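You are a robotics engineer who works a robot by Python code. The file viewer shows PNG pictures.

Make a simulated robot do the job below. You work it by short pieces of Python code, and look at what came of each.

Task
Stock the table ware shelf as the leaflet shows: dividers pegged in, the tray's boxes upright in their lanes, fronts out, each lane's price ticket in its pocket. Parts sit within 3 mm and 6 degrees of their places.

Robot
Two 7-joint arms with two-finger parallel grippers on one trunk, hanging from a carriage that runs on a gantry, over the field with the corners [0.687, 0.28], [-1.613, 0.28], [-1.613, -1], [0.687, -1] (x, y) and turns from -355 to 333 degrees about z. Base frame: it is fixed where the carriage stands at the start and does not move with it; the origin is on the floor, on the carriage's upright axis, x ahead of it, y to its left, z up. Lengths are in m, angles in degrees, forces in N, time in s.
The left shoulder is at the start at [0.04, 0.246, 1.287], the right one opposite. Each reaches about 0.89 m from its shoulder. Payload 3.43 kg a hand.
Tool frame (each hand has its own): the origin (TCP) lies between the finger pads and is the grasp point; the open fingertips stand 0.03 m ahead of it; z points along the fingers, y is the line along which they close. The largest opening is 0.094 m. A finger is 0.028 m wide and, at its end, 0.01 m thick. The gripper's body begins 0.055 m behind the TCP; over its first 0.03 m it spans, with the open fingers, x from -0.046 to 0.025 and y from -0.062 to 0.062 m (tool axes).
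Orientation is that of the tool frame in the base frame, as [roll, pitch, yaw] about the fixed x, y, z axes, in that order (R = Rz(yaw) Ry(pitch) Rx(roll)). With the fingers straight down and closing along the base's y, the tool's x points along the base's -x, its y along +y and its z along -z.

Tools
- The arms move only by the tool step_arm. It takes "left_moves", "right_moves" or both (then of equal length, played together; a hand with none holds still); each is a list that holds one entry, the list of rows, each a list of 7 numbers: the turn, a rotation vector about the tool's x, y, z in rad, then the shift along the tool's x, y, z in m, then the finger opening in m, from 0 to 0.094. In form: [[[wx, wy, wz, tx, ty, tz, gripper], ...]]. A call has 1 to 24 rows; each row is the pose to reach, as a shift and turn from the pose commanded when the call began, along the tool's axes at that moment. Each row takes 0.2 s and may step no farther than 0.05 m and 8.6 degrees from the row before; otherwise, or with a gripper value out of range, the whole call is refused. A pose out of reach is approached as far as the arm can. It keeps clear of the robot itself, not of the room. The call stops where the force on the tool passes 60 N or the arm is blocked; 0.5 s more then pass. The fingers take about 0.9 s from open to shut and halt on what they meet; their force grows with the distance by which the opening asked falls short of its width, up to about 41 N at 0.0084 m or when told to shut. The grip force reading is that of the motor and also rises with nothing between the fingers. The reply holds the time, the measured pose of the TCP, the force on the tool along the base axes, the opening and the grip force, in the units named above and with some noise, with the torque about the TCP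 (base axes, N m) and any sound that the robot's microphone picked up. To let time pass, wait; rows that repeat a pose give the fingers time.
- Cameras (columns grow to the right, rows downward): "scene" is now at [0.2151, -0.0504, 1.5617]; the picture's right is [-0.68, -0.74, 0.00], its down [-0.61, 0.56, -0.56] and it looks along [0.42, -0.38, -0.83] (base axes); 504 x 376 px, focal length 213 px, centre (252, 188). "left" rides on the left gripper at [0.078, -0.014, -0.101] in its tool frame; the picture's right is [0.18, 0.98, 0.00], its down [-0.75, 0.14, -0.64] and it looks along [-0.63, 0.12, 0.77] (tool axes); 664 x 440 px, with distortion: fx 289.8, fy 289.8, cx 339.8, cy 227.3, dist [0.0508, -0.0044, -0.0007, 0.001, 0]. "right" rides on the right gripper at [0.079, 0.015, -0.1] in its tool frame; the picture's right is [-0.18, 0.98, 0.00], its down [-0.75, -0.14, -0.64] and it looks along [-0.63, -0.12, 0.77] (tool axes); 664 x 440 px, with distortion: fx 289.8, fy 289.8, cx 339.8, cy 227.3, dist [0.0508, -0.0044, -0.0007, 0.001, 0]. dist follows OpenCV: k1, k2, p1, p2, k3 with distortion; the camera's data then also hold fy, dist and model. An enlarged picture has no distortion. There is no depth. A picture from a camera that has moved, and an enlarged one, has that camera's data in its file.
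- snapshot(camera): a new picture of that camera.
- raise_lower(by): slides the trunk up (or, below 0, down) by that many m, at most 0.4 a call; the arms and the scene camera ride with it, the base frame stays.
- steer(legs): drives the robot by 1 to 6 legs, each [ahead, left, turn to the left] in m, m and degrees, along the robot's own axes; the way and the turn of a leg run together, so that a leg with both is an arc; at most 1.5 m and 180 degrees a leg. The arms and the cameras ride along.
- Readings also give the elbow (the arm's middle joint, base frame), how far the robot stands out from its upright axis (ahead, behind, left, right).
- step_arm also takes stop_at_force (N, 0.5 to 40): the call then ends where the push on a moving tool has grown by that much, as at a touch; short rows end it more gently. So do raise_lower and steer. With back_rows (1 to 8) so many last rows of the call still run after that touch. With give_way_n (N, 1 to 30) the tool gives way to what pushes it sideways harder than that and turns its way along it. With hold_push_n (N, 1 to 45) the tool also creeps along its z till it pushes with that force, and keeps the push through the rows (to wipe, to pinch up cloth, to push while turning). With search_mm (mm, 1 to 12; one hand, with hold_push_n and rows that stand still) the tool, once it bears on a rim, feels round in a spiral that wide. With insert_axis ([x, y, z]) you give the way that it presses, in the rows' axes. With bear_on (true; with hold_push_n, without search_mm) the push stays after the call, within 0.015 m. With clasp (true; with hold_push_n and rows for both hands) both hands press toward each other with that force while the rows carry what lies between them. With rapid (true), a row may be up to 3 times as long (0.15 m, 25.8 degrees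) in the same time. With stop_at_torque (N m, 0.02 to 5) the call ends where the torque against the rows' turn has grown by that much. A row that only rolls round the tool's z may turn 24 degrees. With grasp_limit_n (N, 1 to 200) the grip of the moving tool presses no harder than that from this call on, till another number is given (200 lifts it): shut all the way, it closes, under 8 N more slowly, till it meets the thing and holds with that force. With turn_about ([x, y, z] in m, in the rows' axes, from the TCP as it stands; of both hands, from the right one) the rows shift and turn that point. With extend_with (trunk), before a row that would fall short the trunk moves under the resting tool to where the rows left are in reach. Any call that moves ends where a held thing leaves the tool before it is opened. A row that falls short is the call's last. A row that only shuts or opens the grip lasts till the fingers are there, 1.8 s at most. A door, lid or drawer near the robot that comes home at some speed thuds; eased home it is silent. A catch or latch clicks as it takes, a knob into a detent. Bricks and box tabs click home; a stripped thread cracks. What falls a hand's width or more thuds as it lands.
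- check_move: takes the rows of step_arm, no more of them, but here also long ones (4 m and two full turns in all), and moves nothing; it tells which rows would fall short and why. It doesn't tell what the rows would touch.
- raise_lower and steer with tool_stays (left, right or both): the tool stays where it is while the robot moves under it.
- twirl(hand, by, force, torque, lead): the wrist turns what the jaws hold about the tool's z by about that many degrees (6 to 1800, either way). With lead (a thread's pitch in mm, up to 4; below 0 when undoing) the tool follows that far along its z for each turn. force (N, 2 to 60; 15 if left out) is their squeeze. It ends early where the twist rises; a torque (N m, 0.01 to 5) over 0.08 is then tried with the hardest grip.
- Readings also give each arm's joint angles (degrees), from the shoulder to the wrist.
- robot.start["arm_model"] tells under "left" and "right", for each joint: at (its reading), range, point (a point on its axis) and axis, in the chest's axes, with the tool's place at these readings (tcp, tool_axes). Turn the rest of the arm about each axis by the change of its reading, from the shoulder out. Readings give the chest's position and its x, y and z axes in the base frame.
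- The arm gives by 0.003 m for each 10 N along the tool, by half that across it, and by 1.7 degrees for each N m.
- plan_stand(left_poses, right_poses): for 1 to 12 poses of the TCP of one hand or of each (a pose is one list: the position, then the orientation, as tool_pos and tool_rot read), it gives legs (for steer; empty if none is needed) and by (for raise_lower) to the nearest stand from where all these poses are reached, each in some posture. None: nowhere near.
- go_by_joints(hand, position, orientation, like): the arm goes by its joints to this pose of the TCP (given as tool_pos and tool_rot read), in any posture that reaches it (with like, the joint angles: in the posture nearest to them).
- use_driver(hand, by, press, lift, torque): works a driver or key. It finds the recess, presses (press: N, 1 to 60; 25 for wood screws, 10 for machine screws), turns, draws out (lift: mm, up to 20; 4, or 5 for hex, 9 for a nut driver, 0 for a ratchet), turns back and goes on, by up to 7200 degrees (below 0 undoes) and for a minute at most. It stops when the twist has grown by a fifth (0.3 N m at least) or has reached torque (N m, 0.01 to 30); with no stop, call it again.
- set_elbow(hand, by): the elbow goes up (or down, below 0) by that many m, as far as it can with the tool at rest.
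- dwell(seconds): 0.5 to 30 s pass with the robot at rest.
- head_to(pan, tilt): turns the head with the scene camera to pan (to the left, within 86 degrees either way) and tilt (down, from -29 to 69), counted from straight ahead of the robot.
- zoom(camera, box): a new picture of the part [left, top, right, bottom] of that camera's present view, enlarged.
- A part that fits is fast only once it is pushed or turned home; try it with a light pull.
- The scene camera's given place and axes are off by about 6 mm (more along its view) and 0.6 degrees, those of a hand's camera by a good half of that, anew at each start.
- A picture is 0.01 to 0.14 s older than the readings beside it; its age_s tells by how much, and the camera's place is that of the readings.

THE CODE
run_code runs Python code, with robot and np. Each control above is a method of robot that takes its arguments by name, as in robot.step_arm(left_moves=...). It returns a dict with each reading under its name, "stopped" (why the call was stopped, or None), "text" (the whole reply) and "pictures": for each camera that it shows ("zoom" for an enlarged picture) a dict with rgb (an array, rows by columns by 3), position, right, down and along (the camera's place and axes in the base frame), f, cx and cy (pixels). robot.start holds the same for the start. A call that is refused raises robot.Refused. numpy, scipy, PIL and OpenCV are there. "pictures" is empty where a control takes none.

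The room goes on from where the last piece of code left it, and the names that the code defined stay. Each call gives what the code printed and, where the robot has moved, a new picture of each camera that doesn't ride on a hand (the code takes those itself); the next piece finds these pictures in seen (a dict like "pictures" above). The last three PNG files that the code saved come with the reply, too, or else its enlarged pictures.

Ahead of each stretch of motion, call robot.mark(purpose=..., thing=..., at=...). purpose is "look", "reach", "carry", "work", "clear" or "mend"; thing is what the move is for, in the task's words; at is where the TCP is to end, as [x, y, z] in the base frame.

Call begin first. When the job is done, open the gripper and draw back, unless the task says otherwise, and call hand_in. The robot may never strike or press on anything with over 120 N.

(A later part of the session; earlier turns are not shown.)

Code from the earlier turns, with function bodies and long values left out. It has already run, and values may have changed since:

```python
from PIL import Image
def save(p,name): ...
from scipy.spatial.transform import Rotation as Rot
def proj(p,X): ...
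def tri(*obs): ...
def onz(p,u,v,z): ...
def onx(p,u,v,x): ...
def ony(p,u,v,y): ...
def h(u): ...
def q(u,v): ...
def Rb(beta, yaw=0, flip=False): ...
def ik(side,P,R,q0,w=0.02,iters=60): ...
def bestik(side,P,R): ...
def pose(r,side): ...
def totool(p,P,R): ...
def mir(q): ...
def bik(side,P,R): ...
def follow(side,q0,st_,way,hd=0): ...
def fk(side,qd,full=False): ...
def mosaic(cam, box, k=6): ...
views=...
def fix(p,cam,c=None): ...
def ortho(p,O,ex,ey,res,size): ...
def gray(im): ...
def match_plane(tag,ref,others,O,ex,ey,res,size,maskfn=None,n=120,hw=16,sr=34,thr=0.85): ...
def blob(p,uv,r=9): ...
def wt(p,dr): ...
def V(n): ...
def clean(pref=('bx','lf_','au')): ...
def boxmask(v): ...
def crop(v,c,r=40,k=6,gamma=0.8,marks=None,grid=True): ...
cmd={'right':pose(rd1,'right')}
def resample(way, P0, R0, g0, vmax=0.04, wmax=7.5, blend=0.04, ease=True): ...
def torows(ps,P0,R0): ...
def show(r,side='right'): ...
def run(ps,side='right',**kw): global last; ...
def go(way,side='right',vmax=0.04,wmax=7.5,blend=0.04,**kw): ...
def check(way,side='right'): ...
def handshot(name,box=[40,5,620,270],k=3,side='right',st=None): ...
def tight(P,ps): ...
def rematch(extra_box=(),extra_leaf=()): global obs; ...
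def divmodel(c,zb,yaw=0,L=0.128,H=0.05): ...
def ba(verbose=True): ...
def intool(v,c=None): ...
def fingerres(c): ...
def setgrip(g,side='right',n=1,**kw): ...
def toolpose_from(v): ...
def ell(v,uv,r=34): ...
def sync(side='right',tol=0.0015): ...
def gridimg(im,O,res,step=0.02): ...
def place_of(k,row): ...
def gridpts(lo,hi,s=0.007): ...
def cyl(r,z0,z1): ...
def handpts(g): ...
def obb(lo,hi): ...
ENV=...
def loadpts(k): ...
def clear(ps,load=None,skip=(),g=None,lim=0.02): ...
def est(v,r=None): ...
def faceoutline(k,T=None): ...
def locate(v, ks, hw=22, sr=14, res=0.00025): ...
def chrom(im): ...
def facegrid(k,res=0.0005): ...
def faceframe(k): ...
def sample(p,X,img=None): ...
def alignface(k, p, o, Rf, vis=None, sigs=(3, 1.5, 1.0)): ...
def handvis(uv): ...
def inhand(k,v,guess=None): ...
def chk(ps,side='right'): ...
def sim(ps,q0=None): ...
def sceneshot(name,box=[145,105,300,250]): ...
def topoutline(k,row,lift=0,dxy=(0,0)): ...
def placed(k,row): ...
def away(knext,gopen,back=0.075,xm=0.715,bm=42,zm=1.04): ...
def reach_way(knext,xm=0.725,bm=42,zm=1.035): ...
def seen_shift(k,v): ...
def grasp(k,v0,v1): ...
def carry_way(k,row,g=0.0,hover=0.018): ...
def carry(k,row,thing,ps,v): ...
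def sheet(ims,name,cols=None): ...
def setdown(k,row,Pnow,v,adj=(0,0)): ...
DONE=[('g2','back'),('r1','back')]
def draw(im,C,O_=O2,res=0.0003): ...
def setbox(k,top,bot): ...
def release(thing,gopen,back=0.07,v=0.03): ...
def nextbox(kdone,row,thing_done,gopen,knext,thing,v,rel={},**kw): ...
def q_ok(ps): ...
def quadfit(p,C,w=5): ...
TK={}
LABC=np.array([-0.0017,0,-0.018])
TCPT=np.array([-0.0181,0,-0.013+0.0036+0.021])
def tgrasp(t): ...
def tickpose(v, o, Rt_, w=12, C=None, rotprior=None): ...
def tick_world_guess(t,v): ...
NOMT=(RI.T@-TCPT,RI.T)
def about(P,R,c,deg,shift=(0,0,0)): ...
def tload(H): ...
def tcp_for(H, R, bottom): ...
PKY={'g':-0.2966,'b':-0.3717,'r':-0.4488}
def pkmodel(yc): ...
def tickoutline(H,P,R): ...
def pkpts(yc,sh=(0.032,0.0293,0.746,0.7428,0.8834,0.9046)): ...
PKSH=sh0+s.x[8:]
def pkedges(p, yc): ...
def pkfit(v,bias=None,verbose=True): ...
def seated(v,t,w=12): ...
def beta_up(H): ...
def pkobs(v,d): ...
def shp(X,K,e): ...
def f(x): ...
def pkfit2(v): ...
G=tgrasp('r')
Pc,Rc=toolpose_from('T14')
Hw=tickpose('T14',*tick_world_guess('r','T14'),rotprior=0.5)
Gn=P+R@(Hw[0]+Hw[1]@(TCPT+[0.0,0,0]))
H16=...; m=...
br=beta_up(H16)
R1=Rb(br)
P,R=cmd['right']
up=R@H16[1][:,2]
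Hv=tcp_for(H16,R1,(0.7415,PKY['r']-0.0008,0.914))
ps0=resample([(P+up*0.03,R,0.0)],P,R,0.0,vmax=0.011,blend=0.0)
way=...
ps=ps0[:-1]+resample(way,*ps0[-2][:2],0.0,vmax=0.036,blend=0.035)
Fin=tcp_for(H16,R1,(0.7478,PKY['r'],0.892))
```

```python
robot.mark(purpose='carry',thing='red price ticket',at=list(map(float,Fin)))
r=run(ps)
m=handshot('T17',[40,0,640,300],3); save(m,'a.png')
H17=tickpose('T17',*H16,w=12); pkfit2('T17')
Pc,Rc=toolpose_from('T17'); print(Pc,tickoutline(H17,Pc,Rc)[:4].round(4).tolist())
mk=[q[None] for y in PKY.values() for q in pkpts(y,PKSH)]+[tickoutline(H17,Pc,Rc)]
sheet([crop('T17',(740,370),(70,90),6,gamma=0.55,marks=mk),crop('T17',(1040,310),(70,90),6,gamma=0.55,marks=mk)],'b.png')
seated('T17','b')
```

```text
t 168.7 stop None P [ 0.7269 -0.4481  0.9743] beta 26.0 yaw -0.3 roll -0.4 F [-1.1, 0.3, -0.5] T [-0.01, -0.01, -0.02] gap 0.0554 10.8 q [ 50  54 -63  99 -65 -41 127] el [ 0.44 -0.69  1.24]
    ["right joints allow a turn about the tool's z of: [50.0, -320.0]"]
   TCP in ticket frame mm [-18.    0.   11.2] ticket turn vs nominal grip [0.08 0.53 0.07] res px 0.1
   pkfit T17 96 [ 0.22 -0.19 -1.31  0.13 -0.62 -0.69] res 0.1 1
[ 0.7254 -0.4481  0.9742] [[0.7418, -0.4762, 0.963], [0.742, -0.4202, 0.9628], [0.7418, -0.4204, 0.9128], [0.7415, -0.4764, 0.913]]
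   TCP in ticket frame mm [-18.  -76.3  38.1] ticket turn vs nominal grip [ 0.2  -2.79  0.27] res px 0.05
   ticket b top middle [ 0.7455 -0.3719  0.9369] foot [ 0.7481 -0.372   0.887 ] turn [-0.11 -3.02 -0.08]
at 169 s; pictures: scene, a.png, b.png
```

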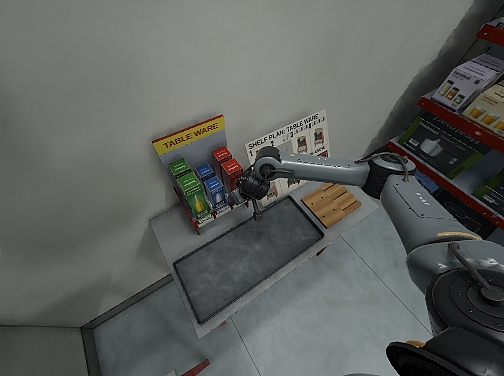

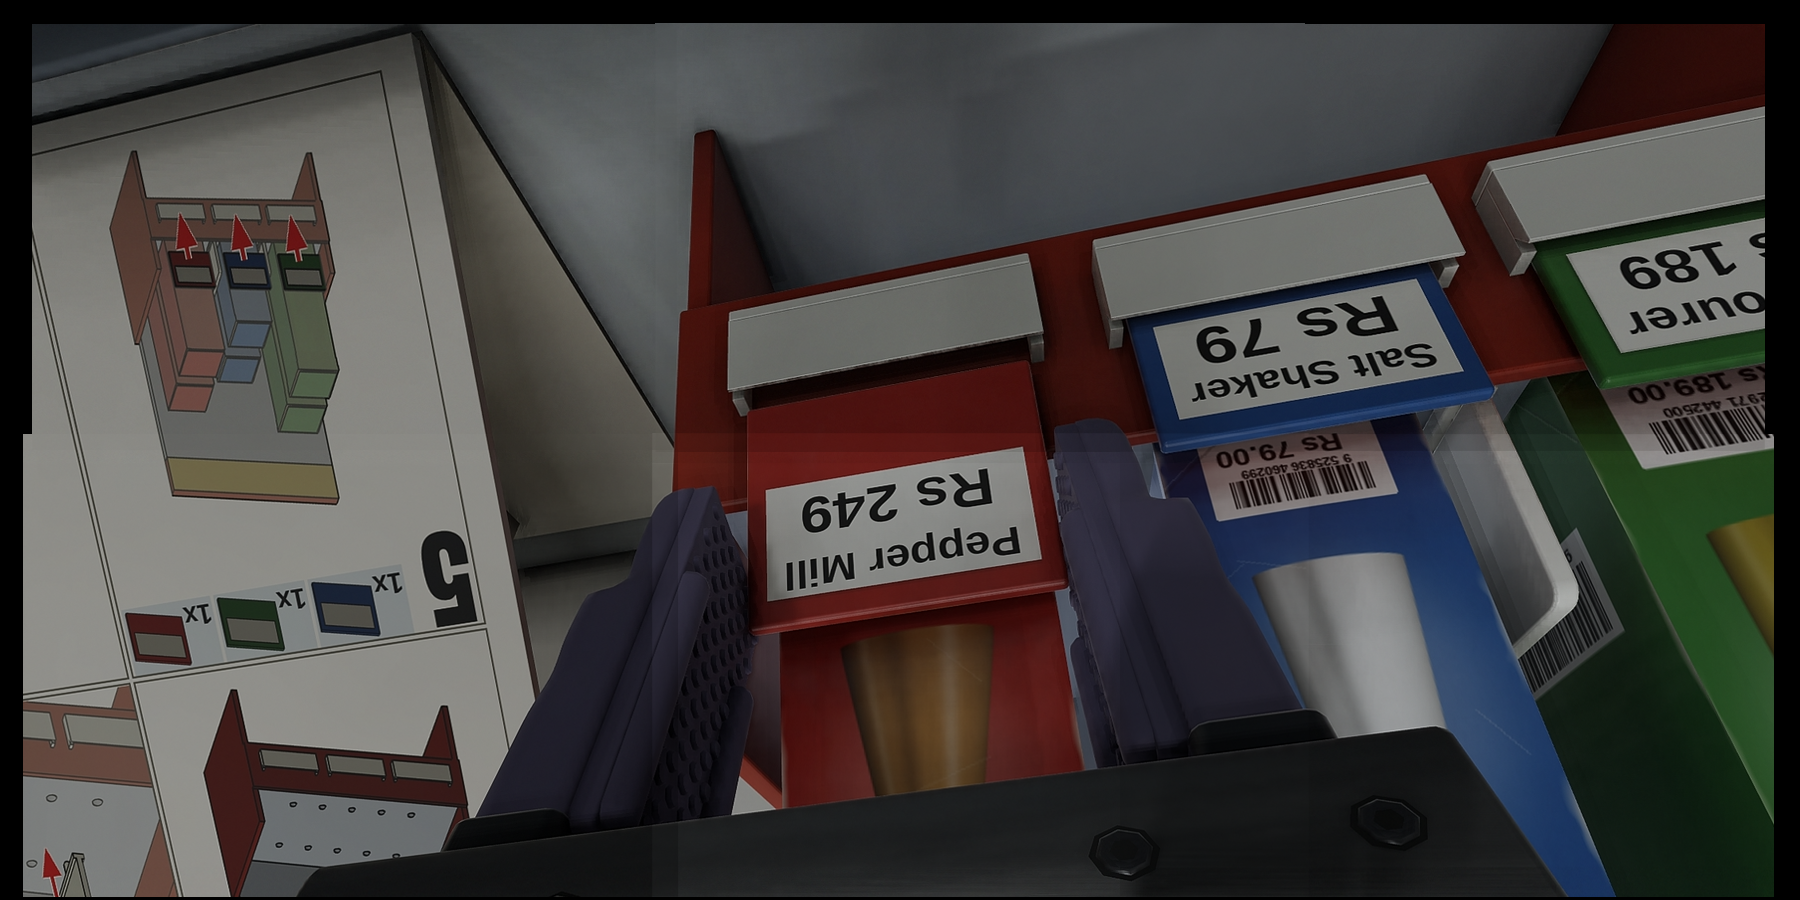

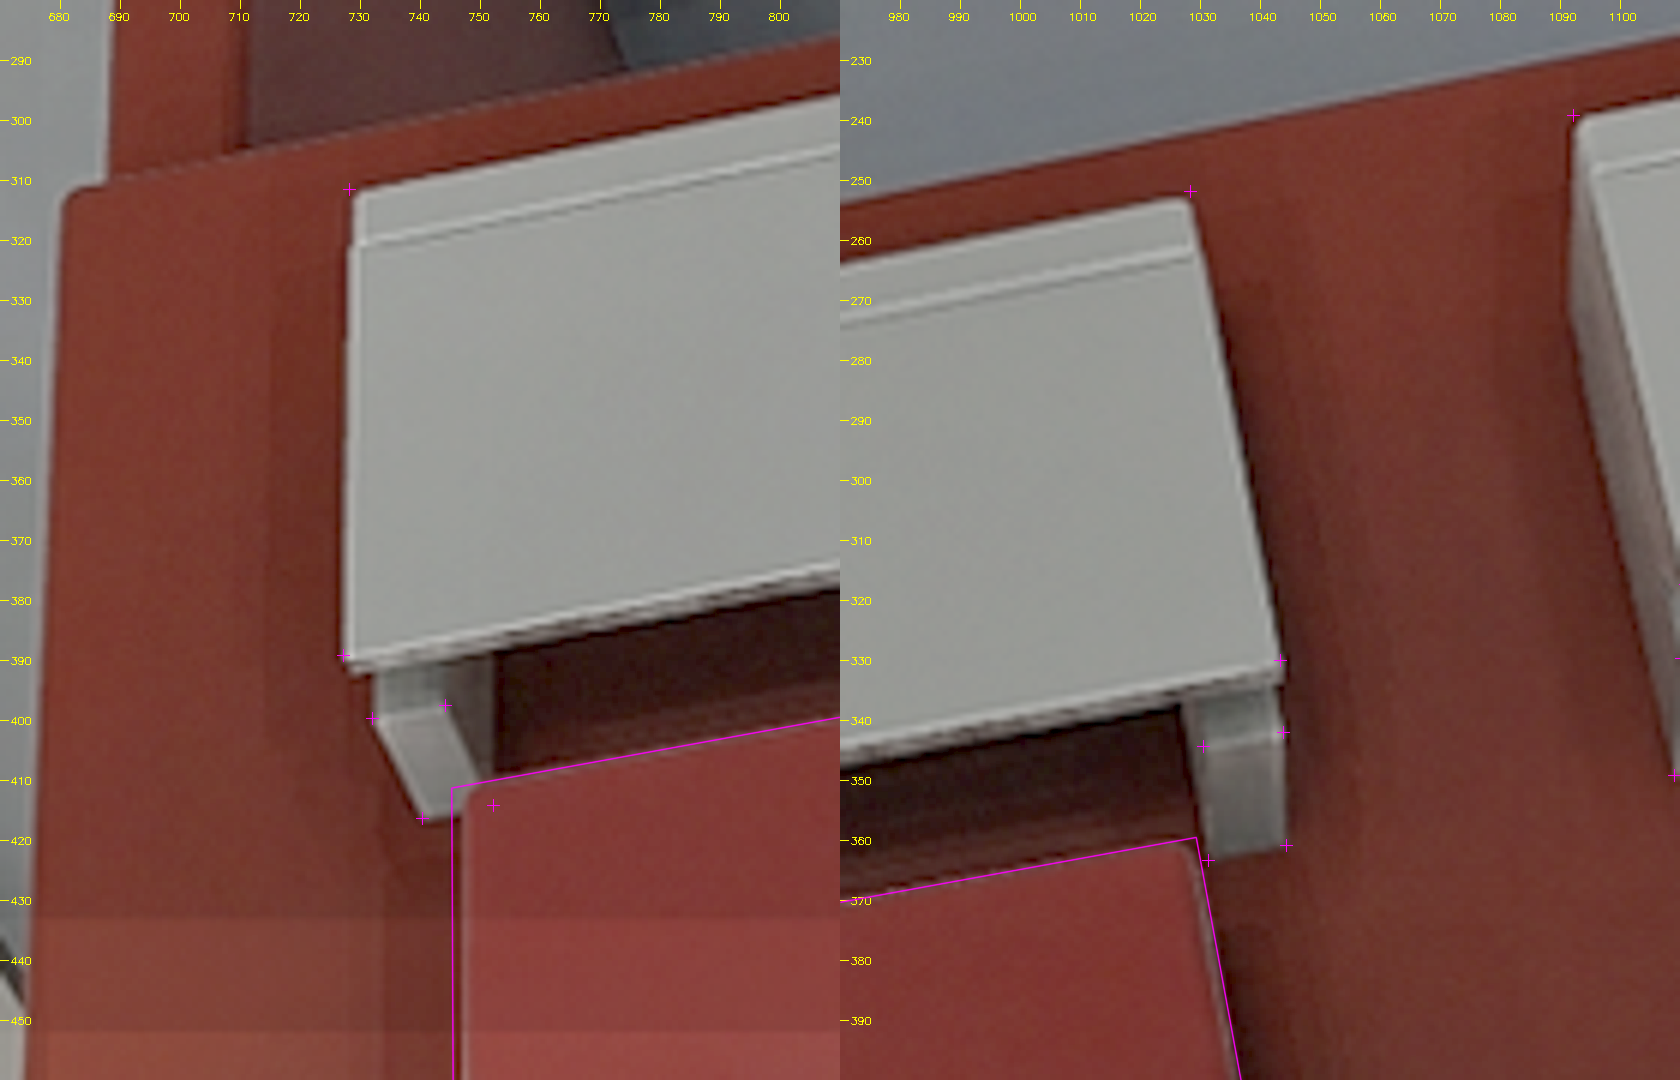

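```python
P,R=cmd['right']; A=P+[0.0048,-0.0001,-0.001]
ps=[(P+[0.003,0,0],R,0.0),(A,R,0.0)]+[(A+[0,0,-z],R,0.0) for z in (0.004,0.008,0.013,0.017,0.0205)]
if chk(ps):
    r=run(ps,stop_at_force=2.5)
    m=handshot('T18',[40,0,640,300],3); save(m,'a.png')
    H18=tickpose('T18',*H17,w=12); pkfit2('T18')
    Pc,Rc=toolpose_from('T18'); print(Pc,tickoutline(H18,Pc,Rc)[:4].round(4).tolist())
```

```text
7 every row is in reach
t 170.6 stop None P [ 0.7308 -0.4481  0.9518] beta 26.0 yaw -0.3 roll -0.3 F [0.3, 0.3, -0.5] T [0.0, -0.01, 0.01] gap 0.0554 10.6 q [ 48  53 -64  96 -60 -42 123] el [ 0.44 -0.68  1.23]
    ["right joints allow a turn about the tool's z of: [240.0, -320.0]"]
   TCP in ticket frame mm [-18.    0.   11.2] ticket turn vs nominal grip [0.11 0.51 0.09] res px 0.02
   pkfit T18 92 [ 0.95  0.85  0.6   0.16 -0.91 -0.22] res 0.11 0
[ 0.7294 -0.4477  0.9526] [[0.7458, -0.4759, 0.9415], [0.7461, -0.4199, 0.9413], [0.746, -0.4201, 0.8913], [0.7457, -0.4761, 0.8915]]
at 171 s; pictures: scene, a.png
```

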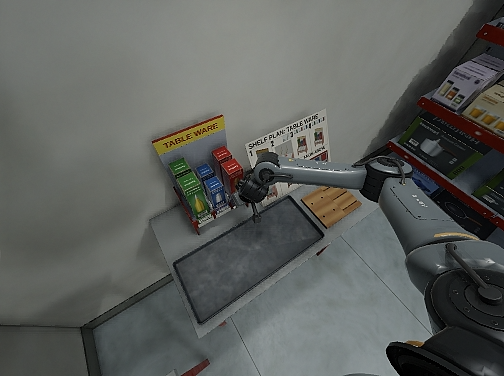

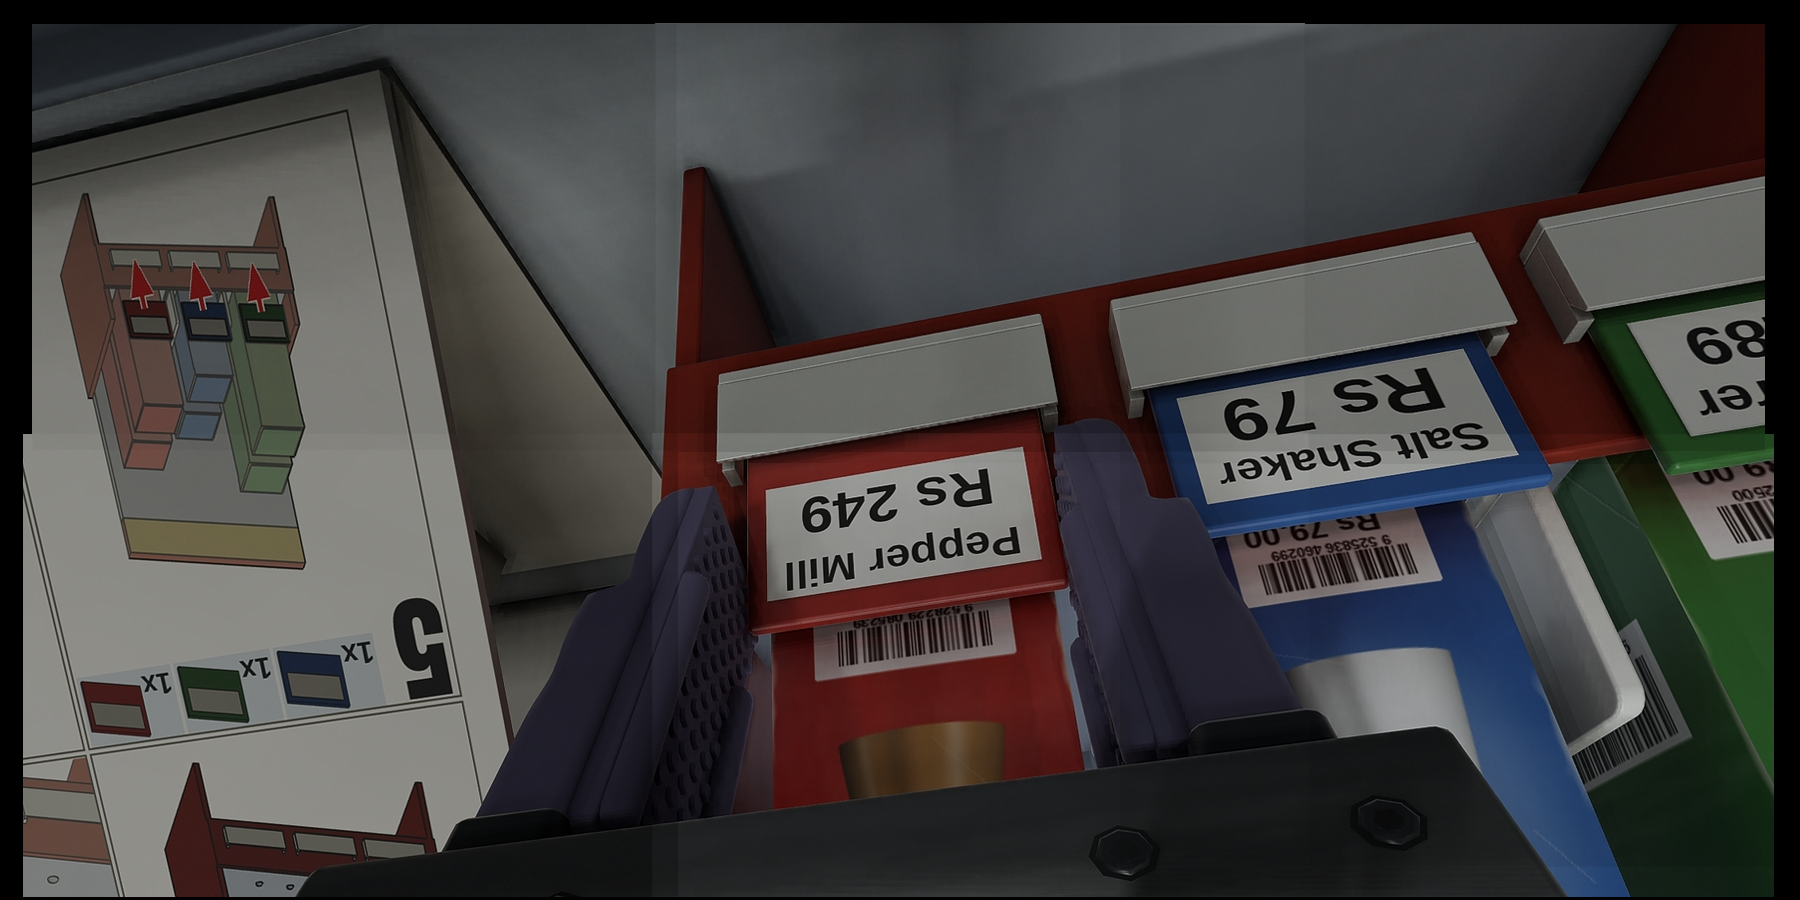

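```python
a=crop('T8',(965,705),(200,55),5,gamma=0.7)
b=crop('T14',(975,765),(170,40),5,gamma=0.7)
Image.fromarray(a[:,:1990]).save('a.png'); Image.fromarray(b).save('b.png')
for v in ('T1','T2','T3','T4'):
    print(v,views[v][0]['rgb'].shape,V(v)['position'])
save(views['T1'][0],'c.png')
```

```text
T1 (900, 1800, 3) [ 0.5036 -0.8703  0.9823]
T2 (900, 1800, 3) [ 0.514  -0.8663  0.94  ]
T3 (900, 1800, 3) [ 0.5142 -0.8662  0.94  ]
T4 (900, 1800, 3) [ 0.4923 -0.8665  0.9203]
at 171 s; pictures: a.png, b.png, c.png
```

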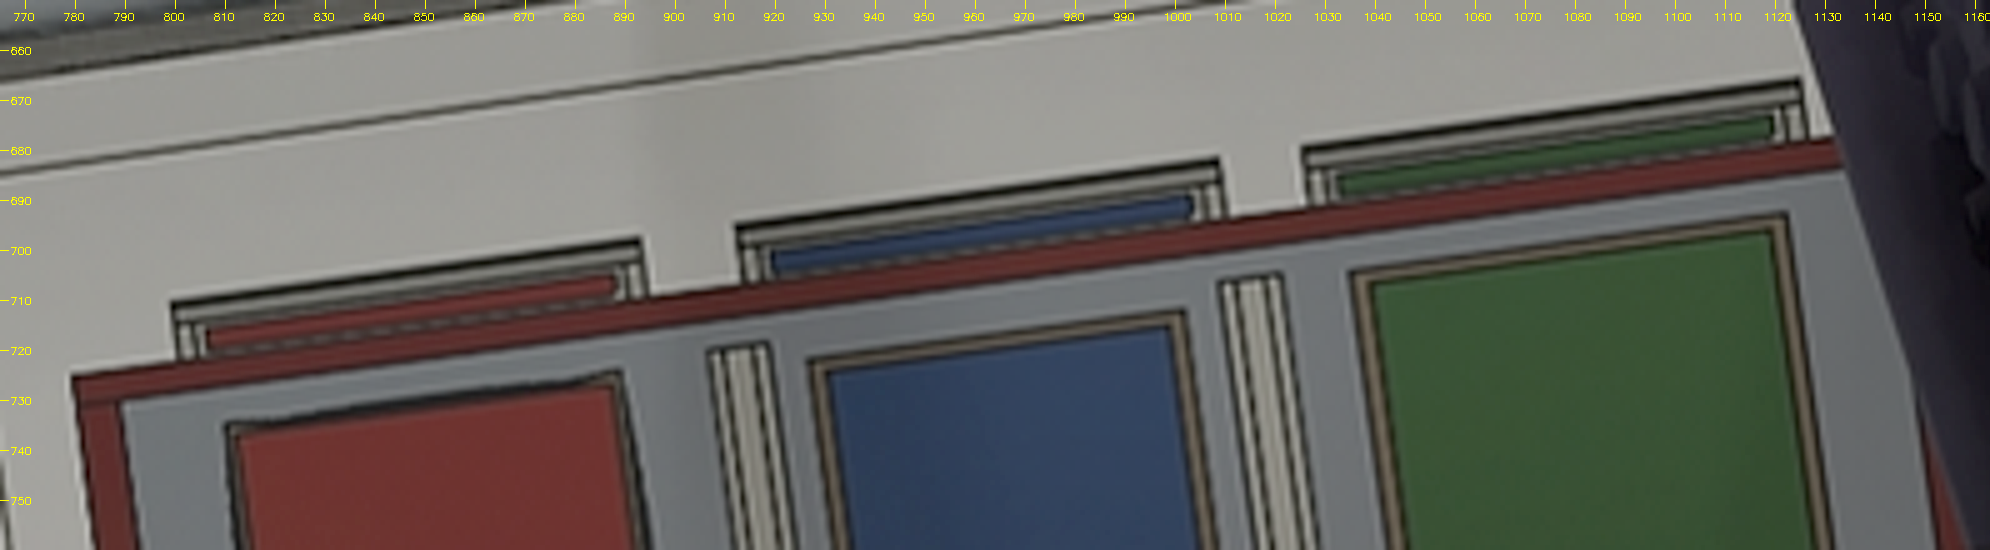

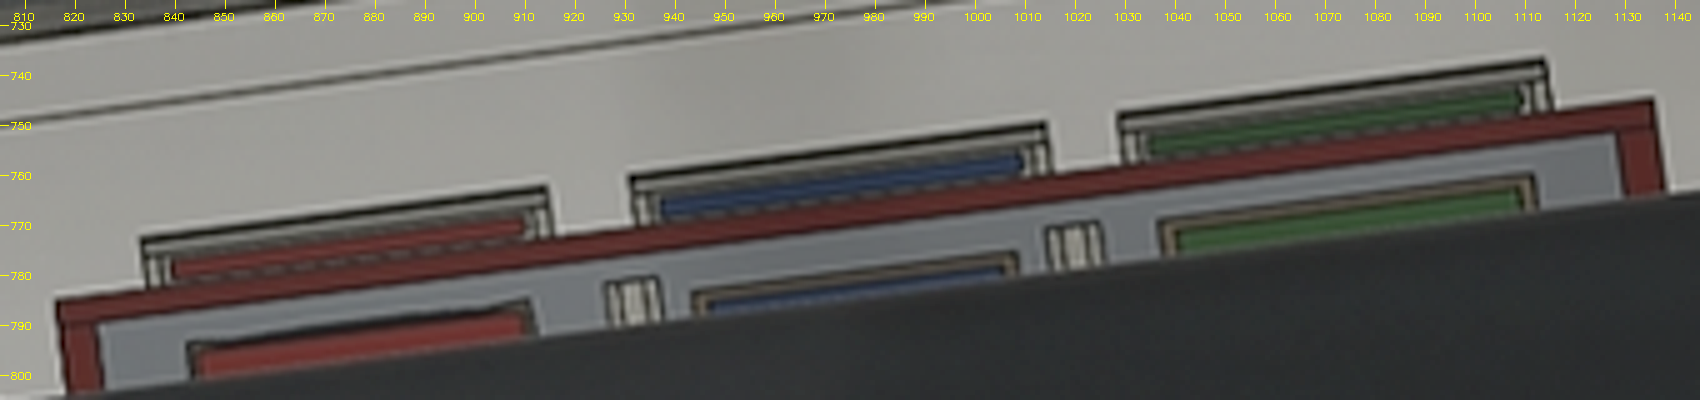

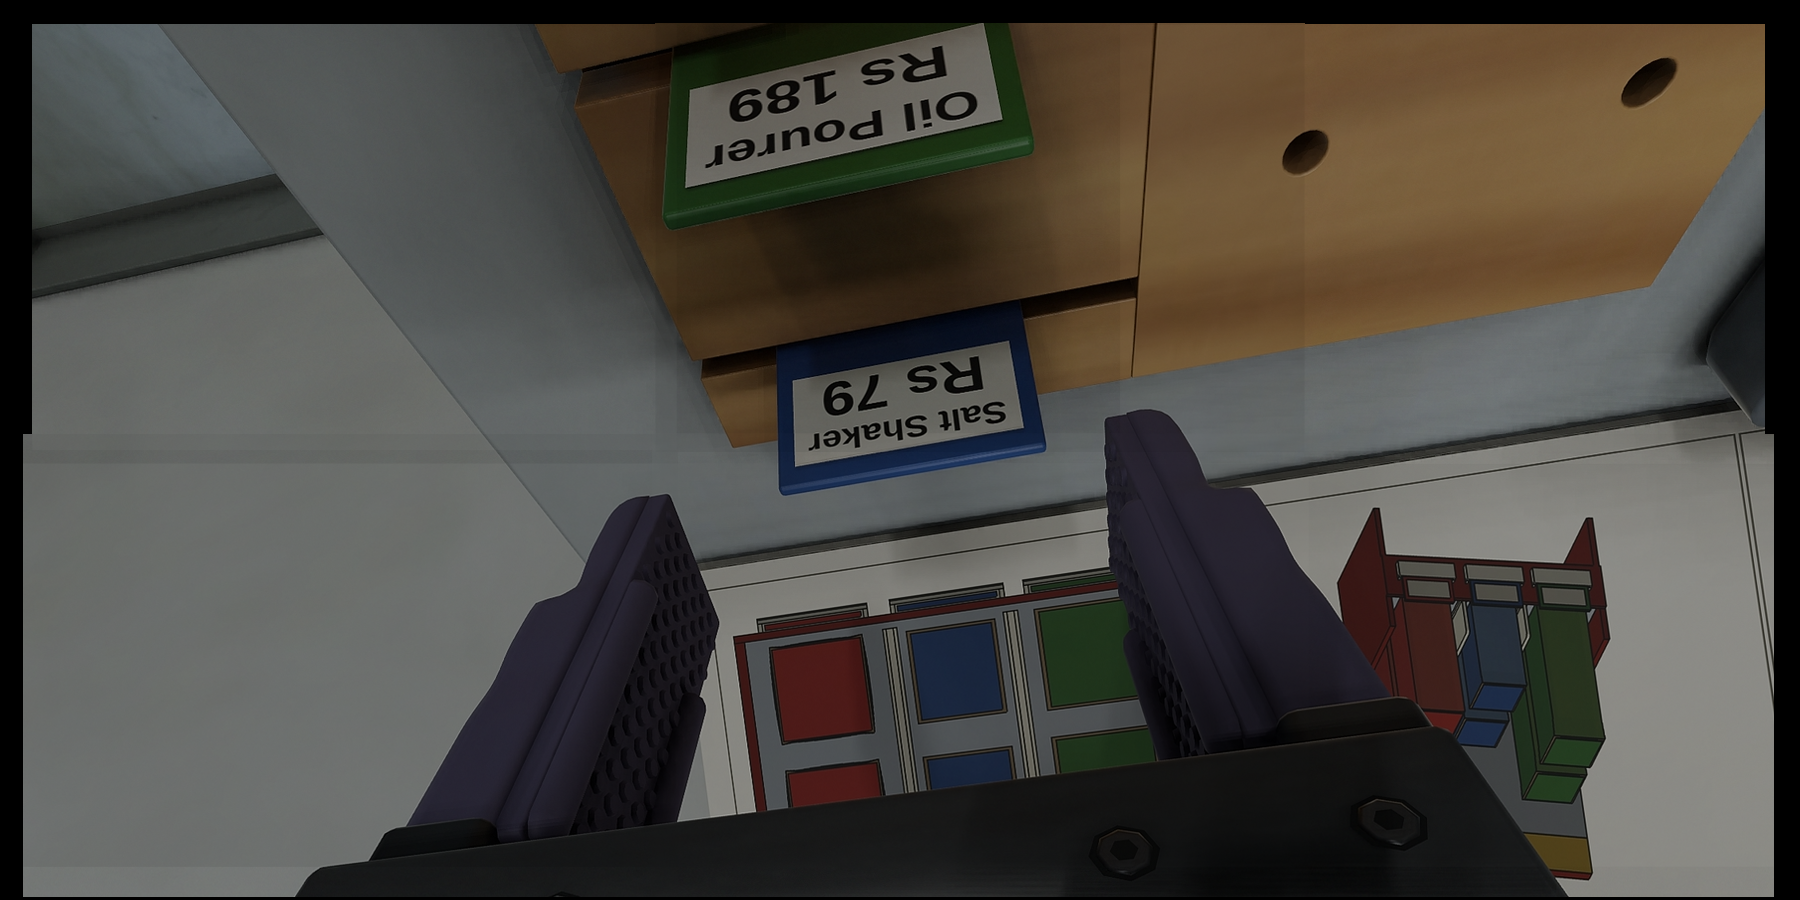

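```python
P,R=cmd['right']; E=np.array([0.60,-0.47,1.005])
ps1=resample([(P+[-0.012,0,0.011],R,0.060),(P+[-0.04,0,0.02],R,0.060)],P,R,0.060,vmax=0.017,blend=0.012)
ps=[(P,R,0.060)]+ps1[:-1]+resample([(E,R,0.094)],ps1[-2][0],R,0.060,vmax=0.028,blend=0.015)
print(np.array([np.r_[p[0],p[2]] for p in ps]).round(3)); clear(ps[2:],lim=0.008)
if chk(ps):
    robot.mark(purpose='clear',thing='red price ticket',at=list(map(float,E)))
    r=run(ps)
    m=handshot('T19',[40,0,640,300],3); save(m,'a.png')
    pkfit2('T19')
    for t in 'rbg':
        try: seated('T19',t,w=7)
        except Exception as e: print(t,e)
```

```text
[[ 0.728 -0.45   0.954  0.06 ]
 [ 0.722 -0.45   0.959  0.06 ]
 [ 0.71  -0.45   0.967  0.06 ]
 [ 0.696 -0.45   0.971  0.06 ]
 [ 0.681 -0.453  0.976  0.065]
 [ 0.659 -0.458  0.984  0.073]
 [ 0.637 -0.462  0.992  0.081]
 [ 0.615 -0.467  1.     0.089]
 [ 0.6   -0.47   1.005  0.094]]
   clear 7 {}
    9 every row is in reach
t 173.1 stop None P [ 0.6013 -0.4694  1.0033] beta 26.2 yaw -0.0 roll 0.2 F [-0.3, 0.5, 0.1] T [0.0, 0.0, 0.01] gap 0.0937 0.0 q [ 44  69 -62 127 -70 -44 144] el [ 0.38 -0.74  1.28]
    ["right joints allow a turn about the tool's z of: [30.0, -320.0]"]
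   pkfit T19 95 [ 0.2   0.29 -0.53  0.01 -0.64 -0.7 ] res 0.11 1
   TCP in ticket frame mm [-152.9  -21.1   58.8] ticket turn vs nominal grip [-0.18  3.49  0.14] res px 0.05
   ticket r top middle [ 0.7501 -0.4483  0.937 ] foot [ 0.7474 -0.4484  0.8871] turn [-0.05  3.1  -0.12]
   TCP in ticket frame mm [-168.6  -84.5   71.2] ticket turn vs nominal grip [0.48 1.95 5.52] res px 1.65
   ticket b top middle [ 0.7587 -0.3689  0.9293] foot [ 0.7573 -0.3684  0.8793] turn [0.58 1.55 5.26]
   TCP in ticket frame mm [-147.7 -171.3   65.4] ticket turn vs nominal grip [-0.2   0.91  0.22] res px 0.06
   ticket g top middle [ 0.7478 -0.2979  0.9371] foot [ 0.7474 -0.298   0.8871] turn [-0.08  0.51 -0.04]
at 173 s; pictures: scene, a.png
```

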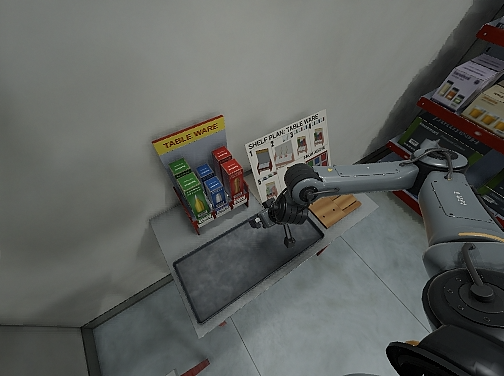

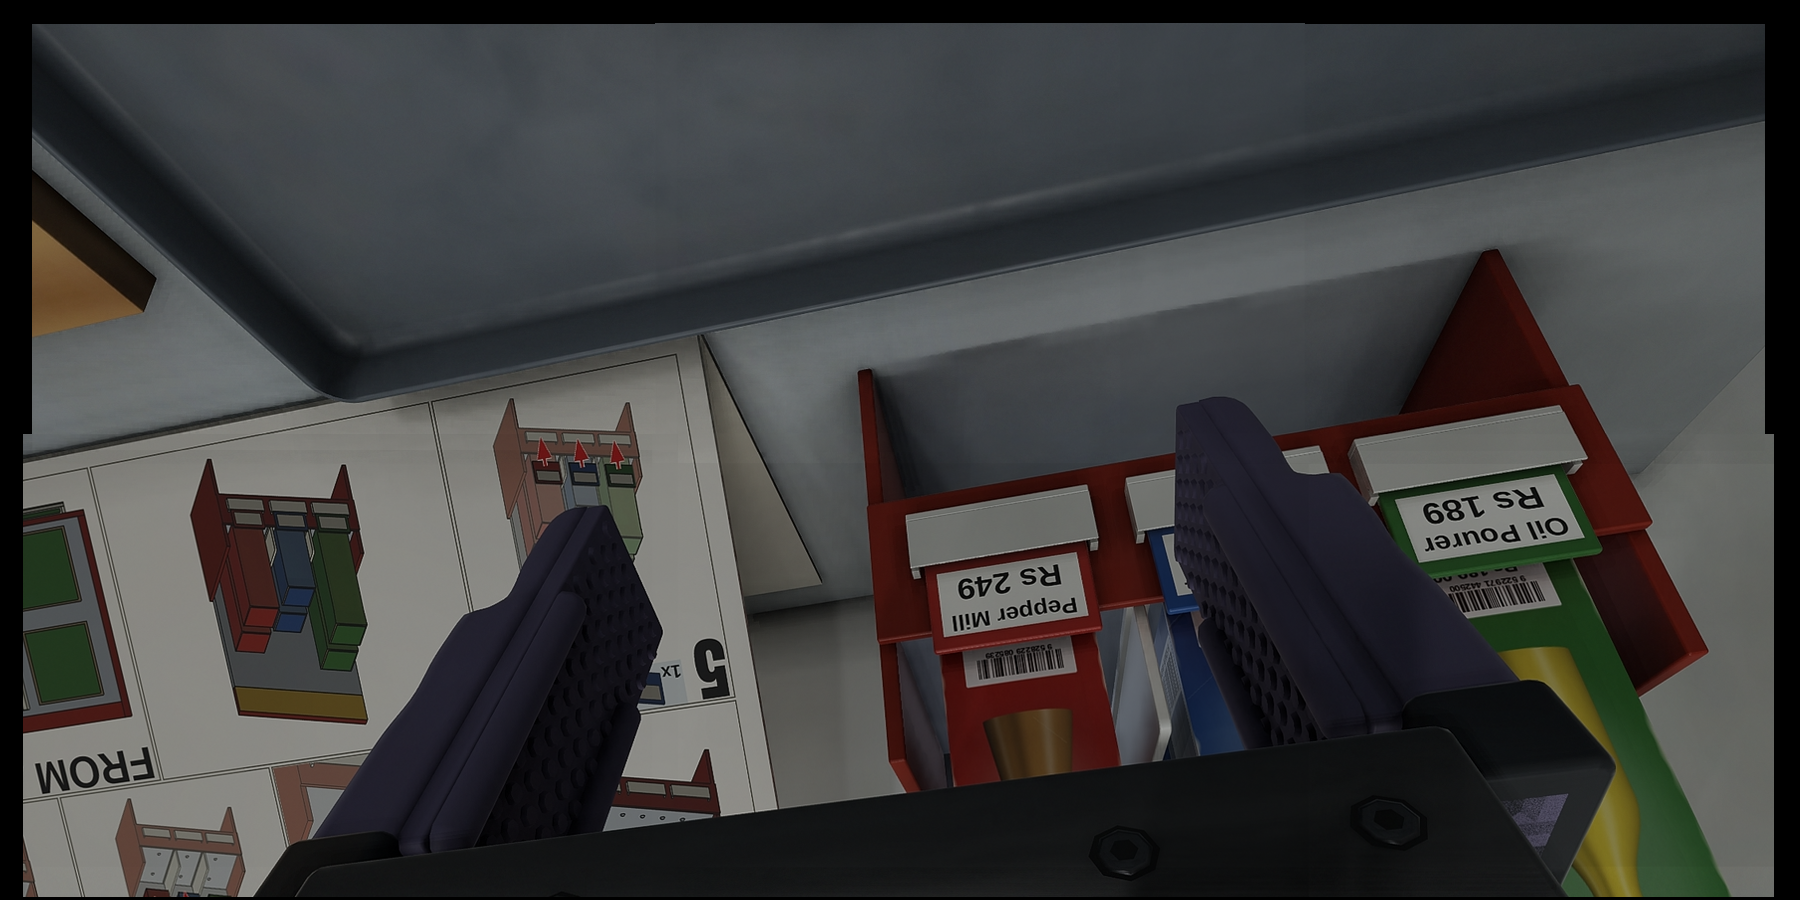

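```python
S=sceneshot('SF')
print(DONE)
def tq(t):
    y=PKY[t]; return np.array([[0.747,y-.028,0.905],[0.747,y-.028,0.9365],[0.747,y+.028,0.9365],[0.747,y+.028,0.905]])
mk=[topoutline(*d) for d in DONE]+[tq(t) for t in 'gbr']
Image.fromarray(crop('SF',(380,520),(290,260),3,gamma=0.7,marks=mk,grid=False)).save('a.png')
Image.fromarray(crop('SF',(0.748,-0.3717,0.92),(190,110),5,gamma=0.7,marks=mk,grid=False)).save('b.png')
Image.fromarray(crop('SF',(440,440),(440,430),2,gamma=0.7,grid=False)).save('c.png')
```

```text
scene SF 108 [0.2 0.4 0.1 0.  0.4 0.1] res px 0.03
[('g2', 'back'), ('r1', 'back'), ('b1', 'back'), ('g1', 'front'), ('b2', 'front'), ('r2', 'front')]
(c, zb, yaw=0, L=0.128, H=0.05)
at 173 s; pictures: a.png, b.png, c.png
```

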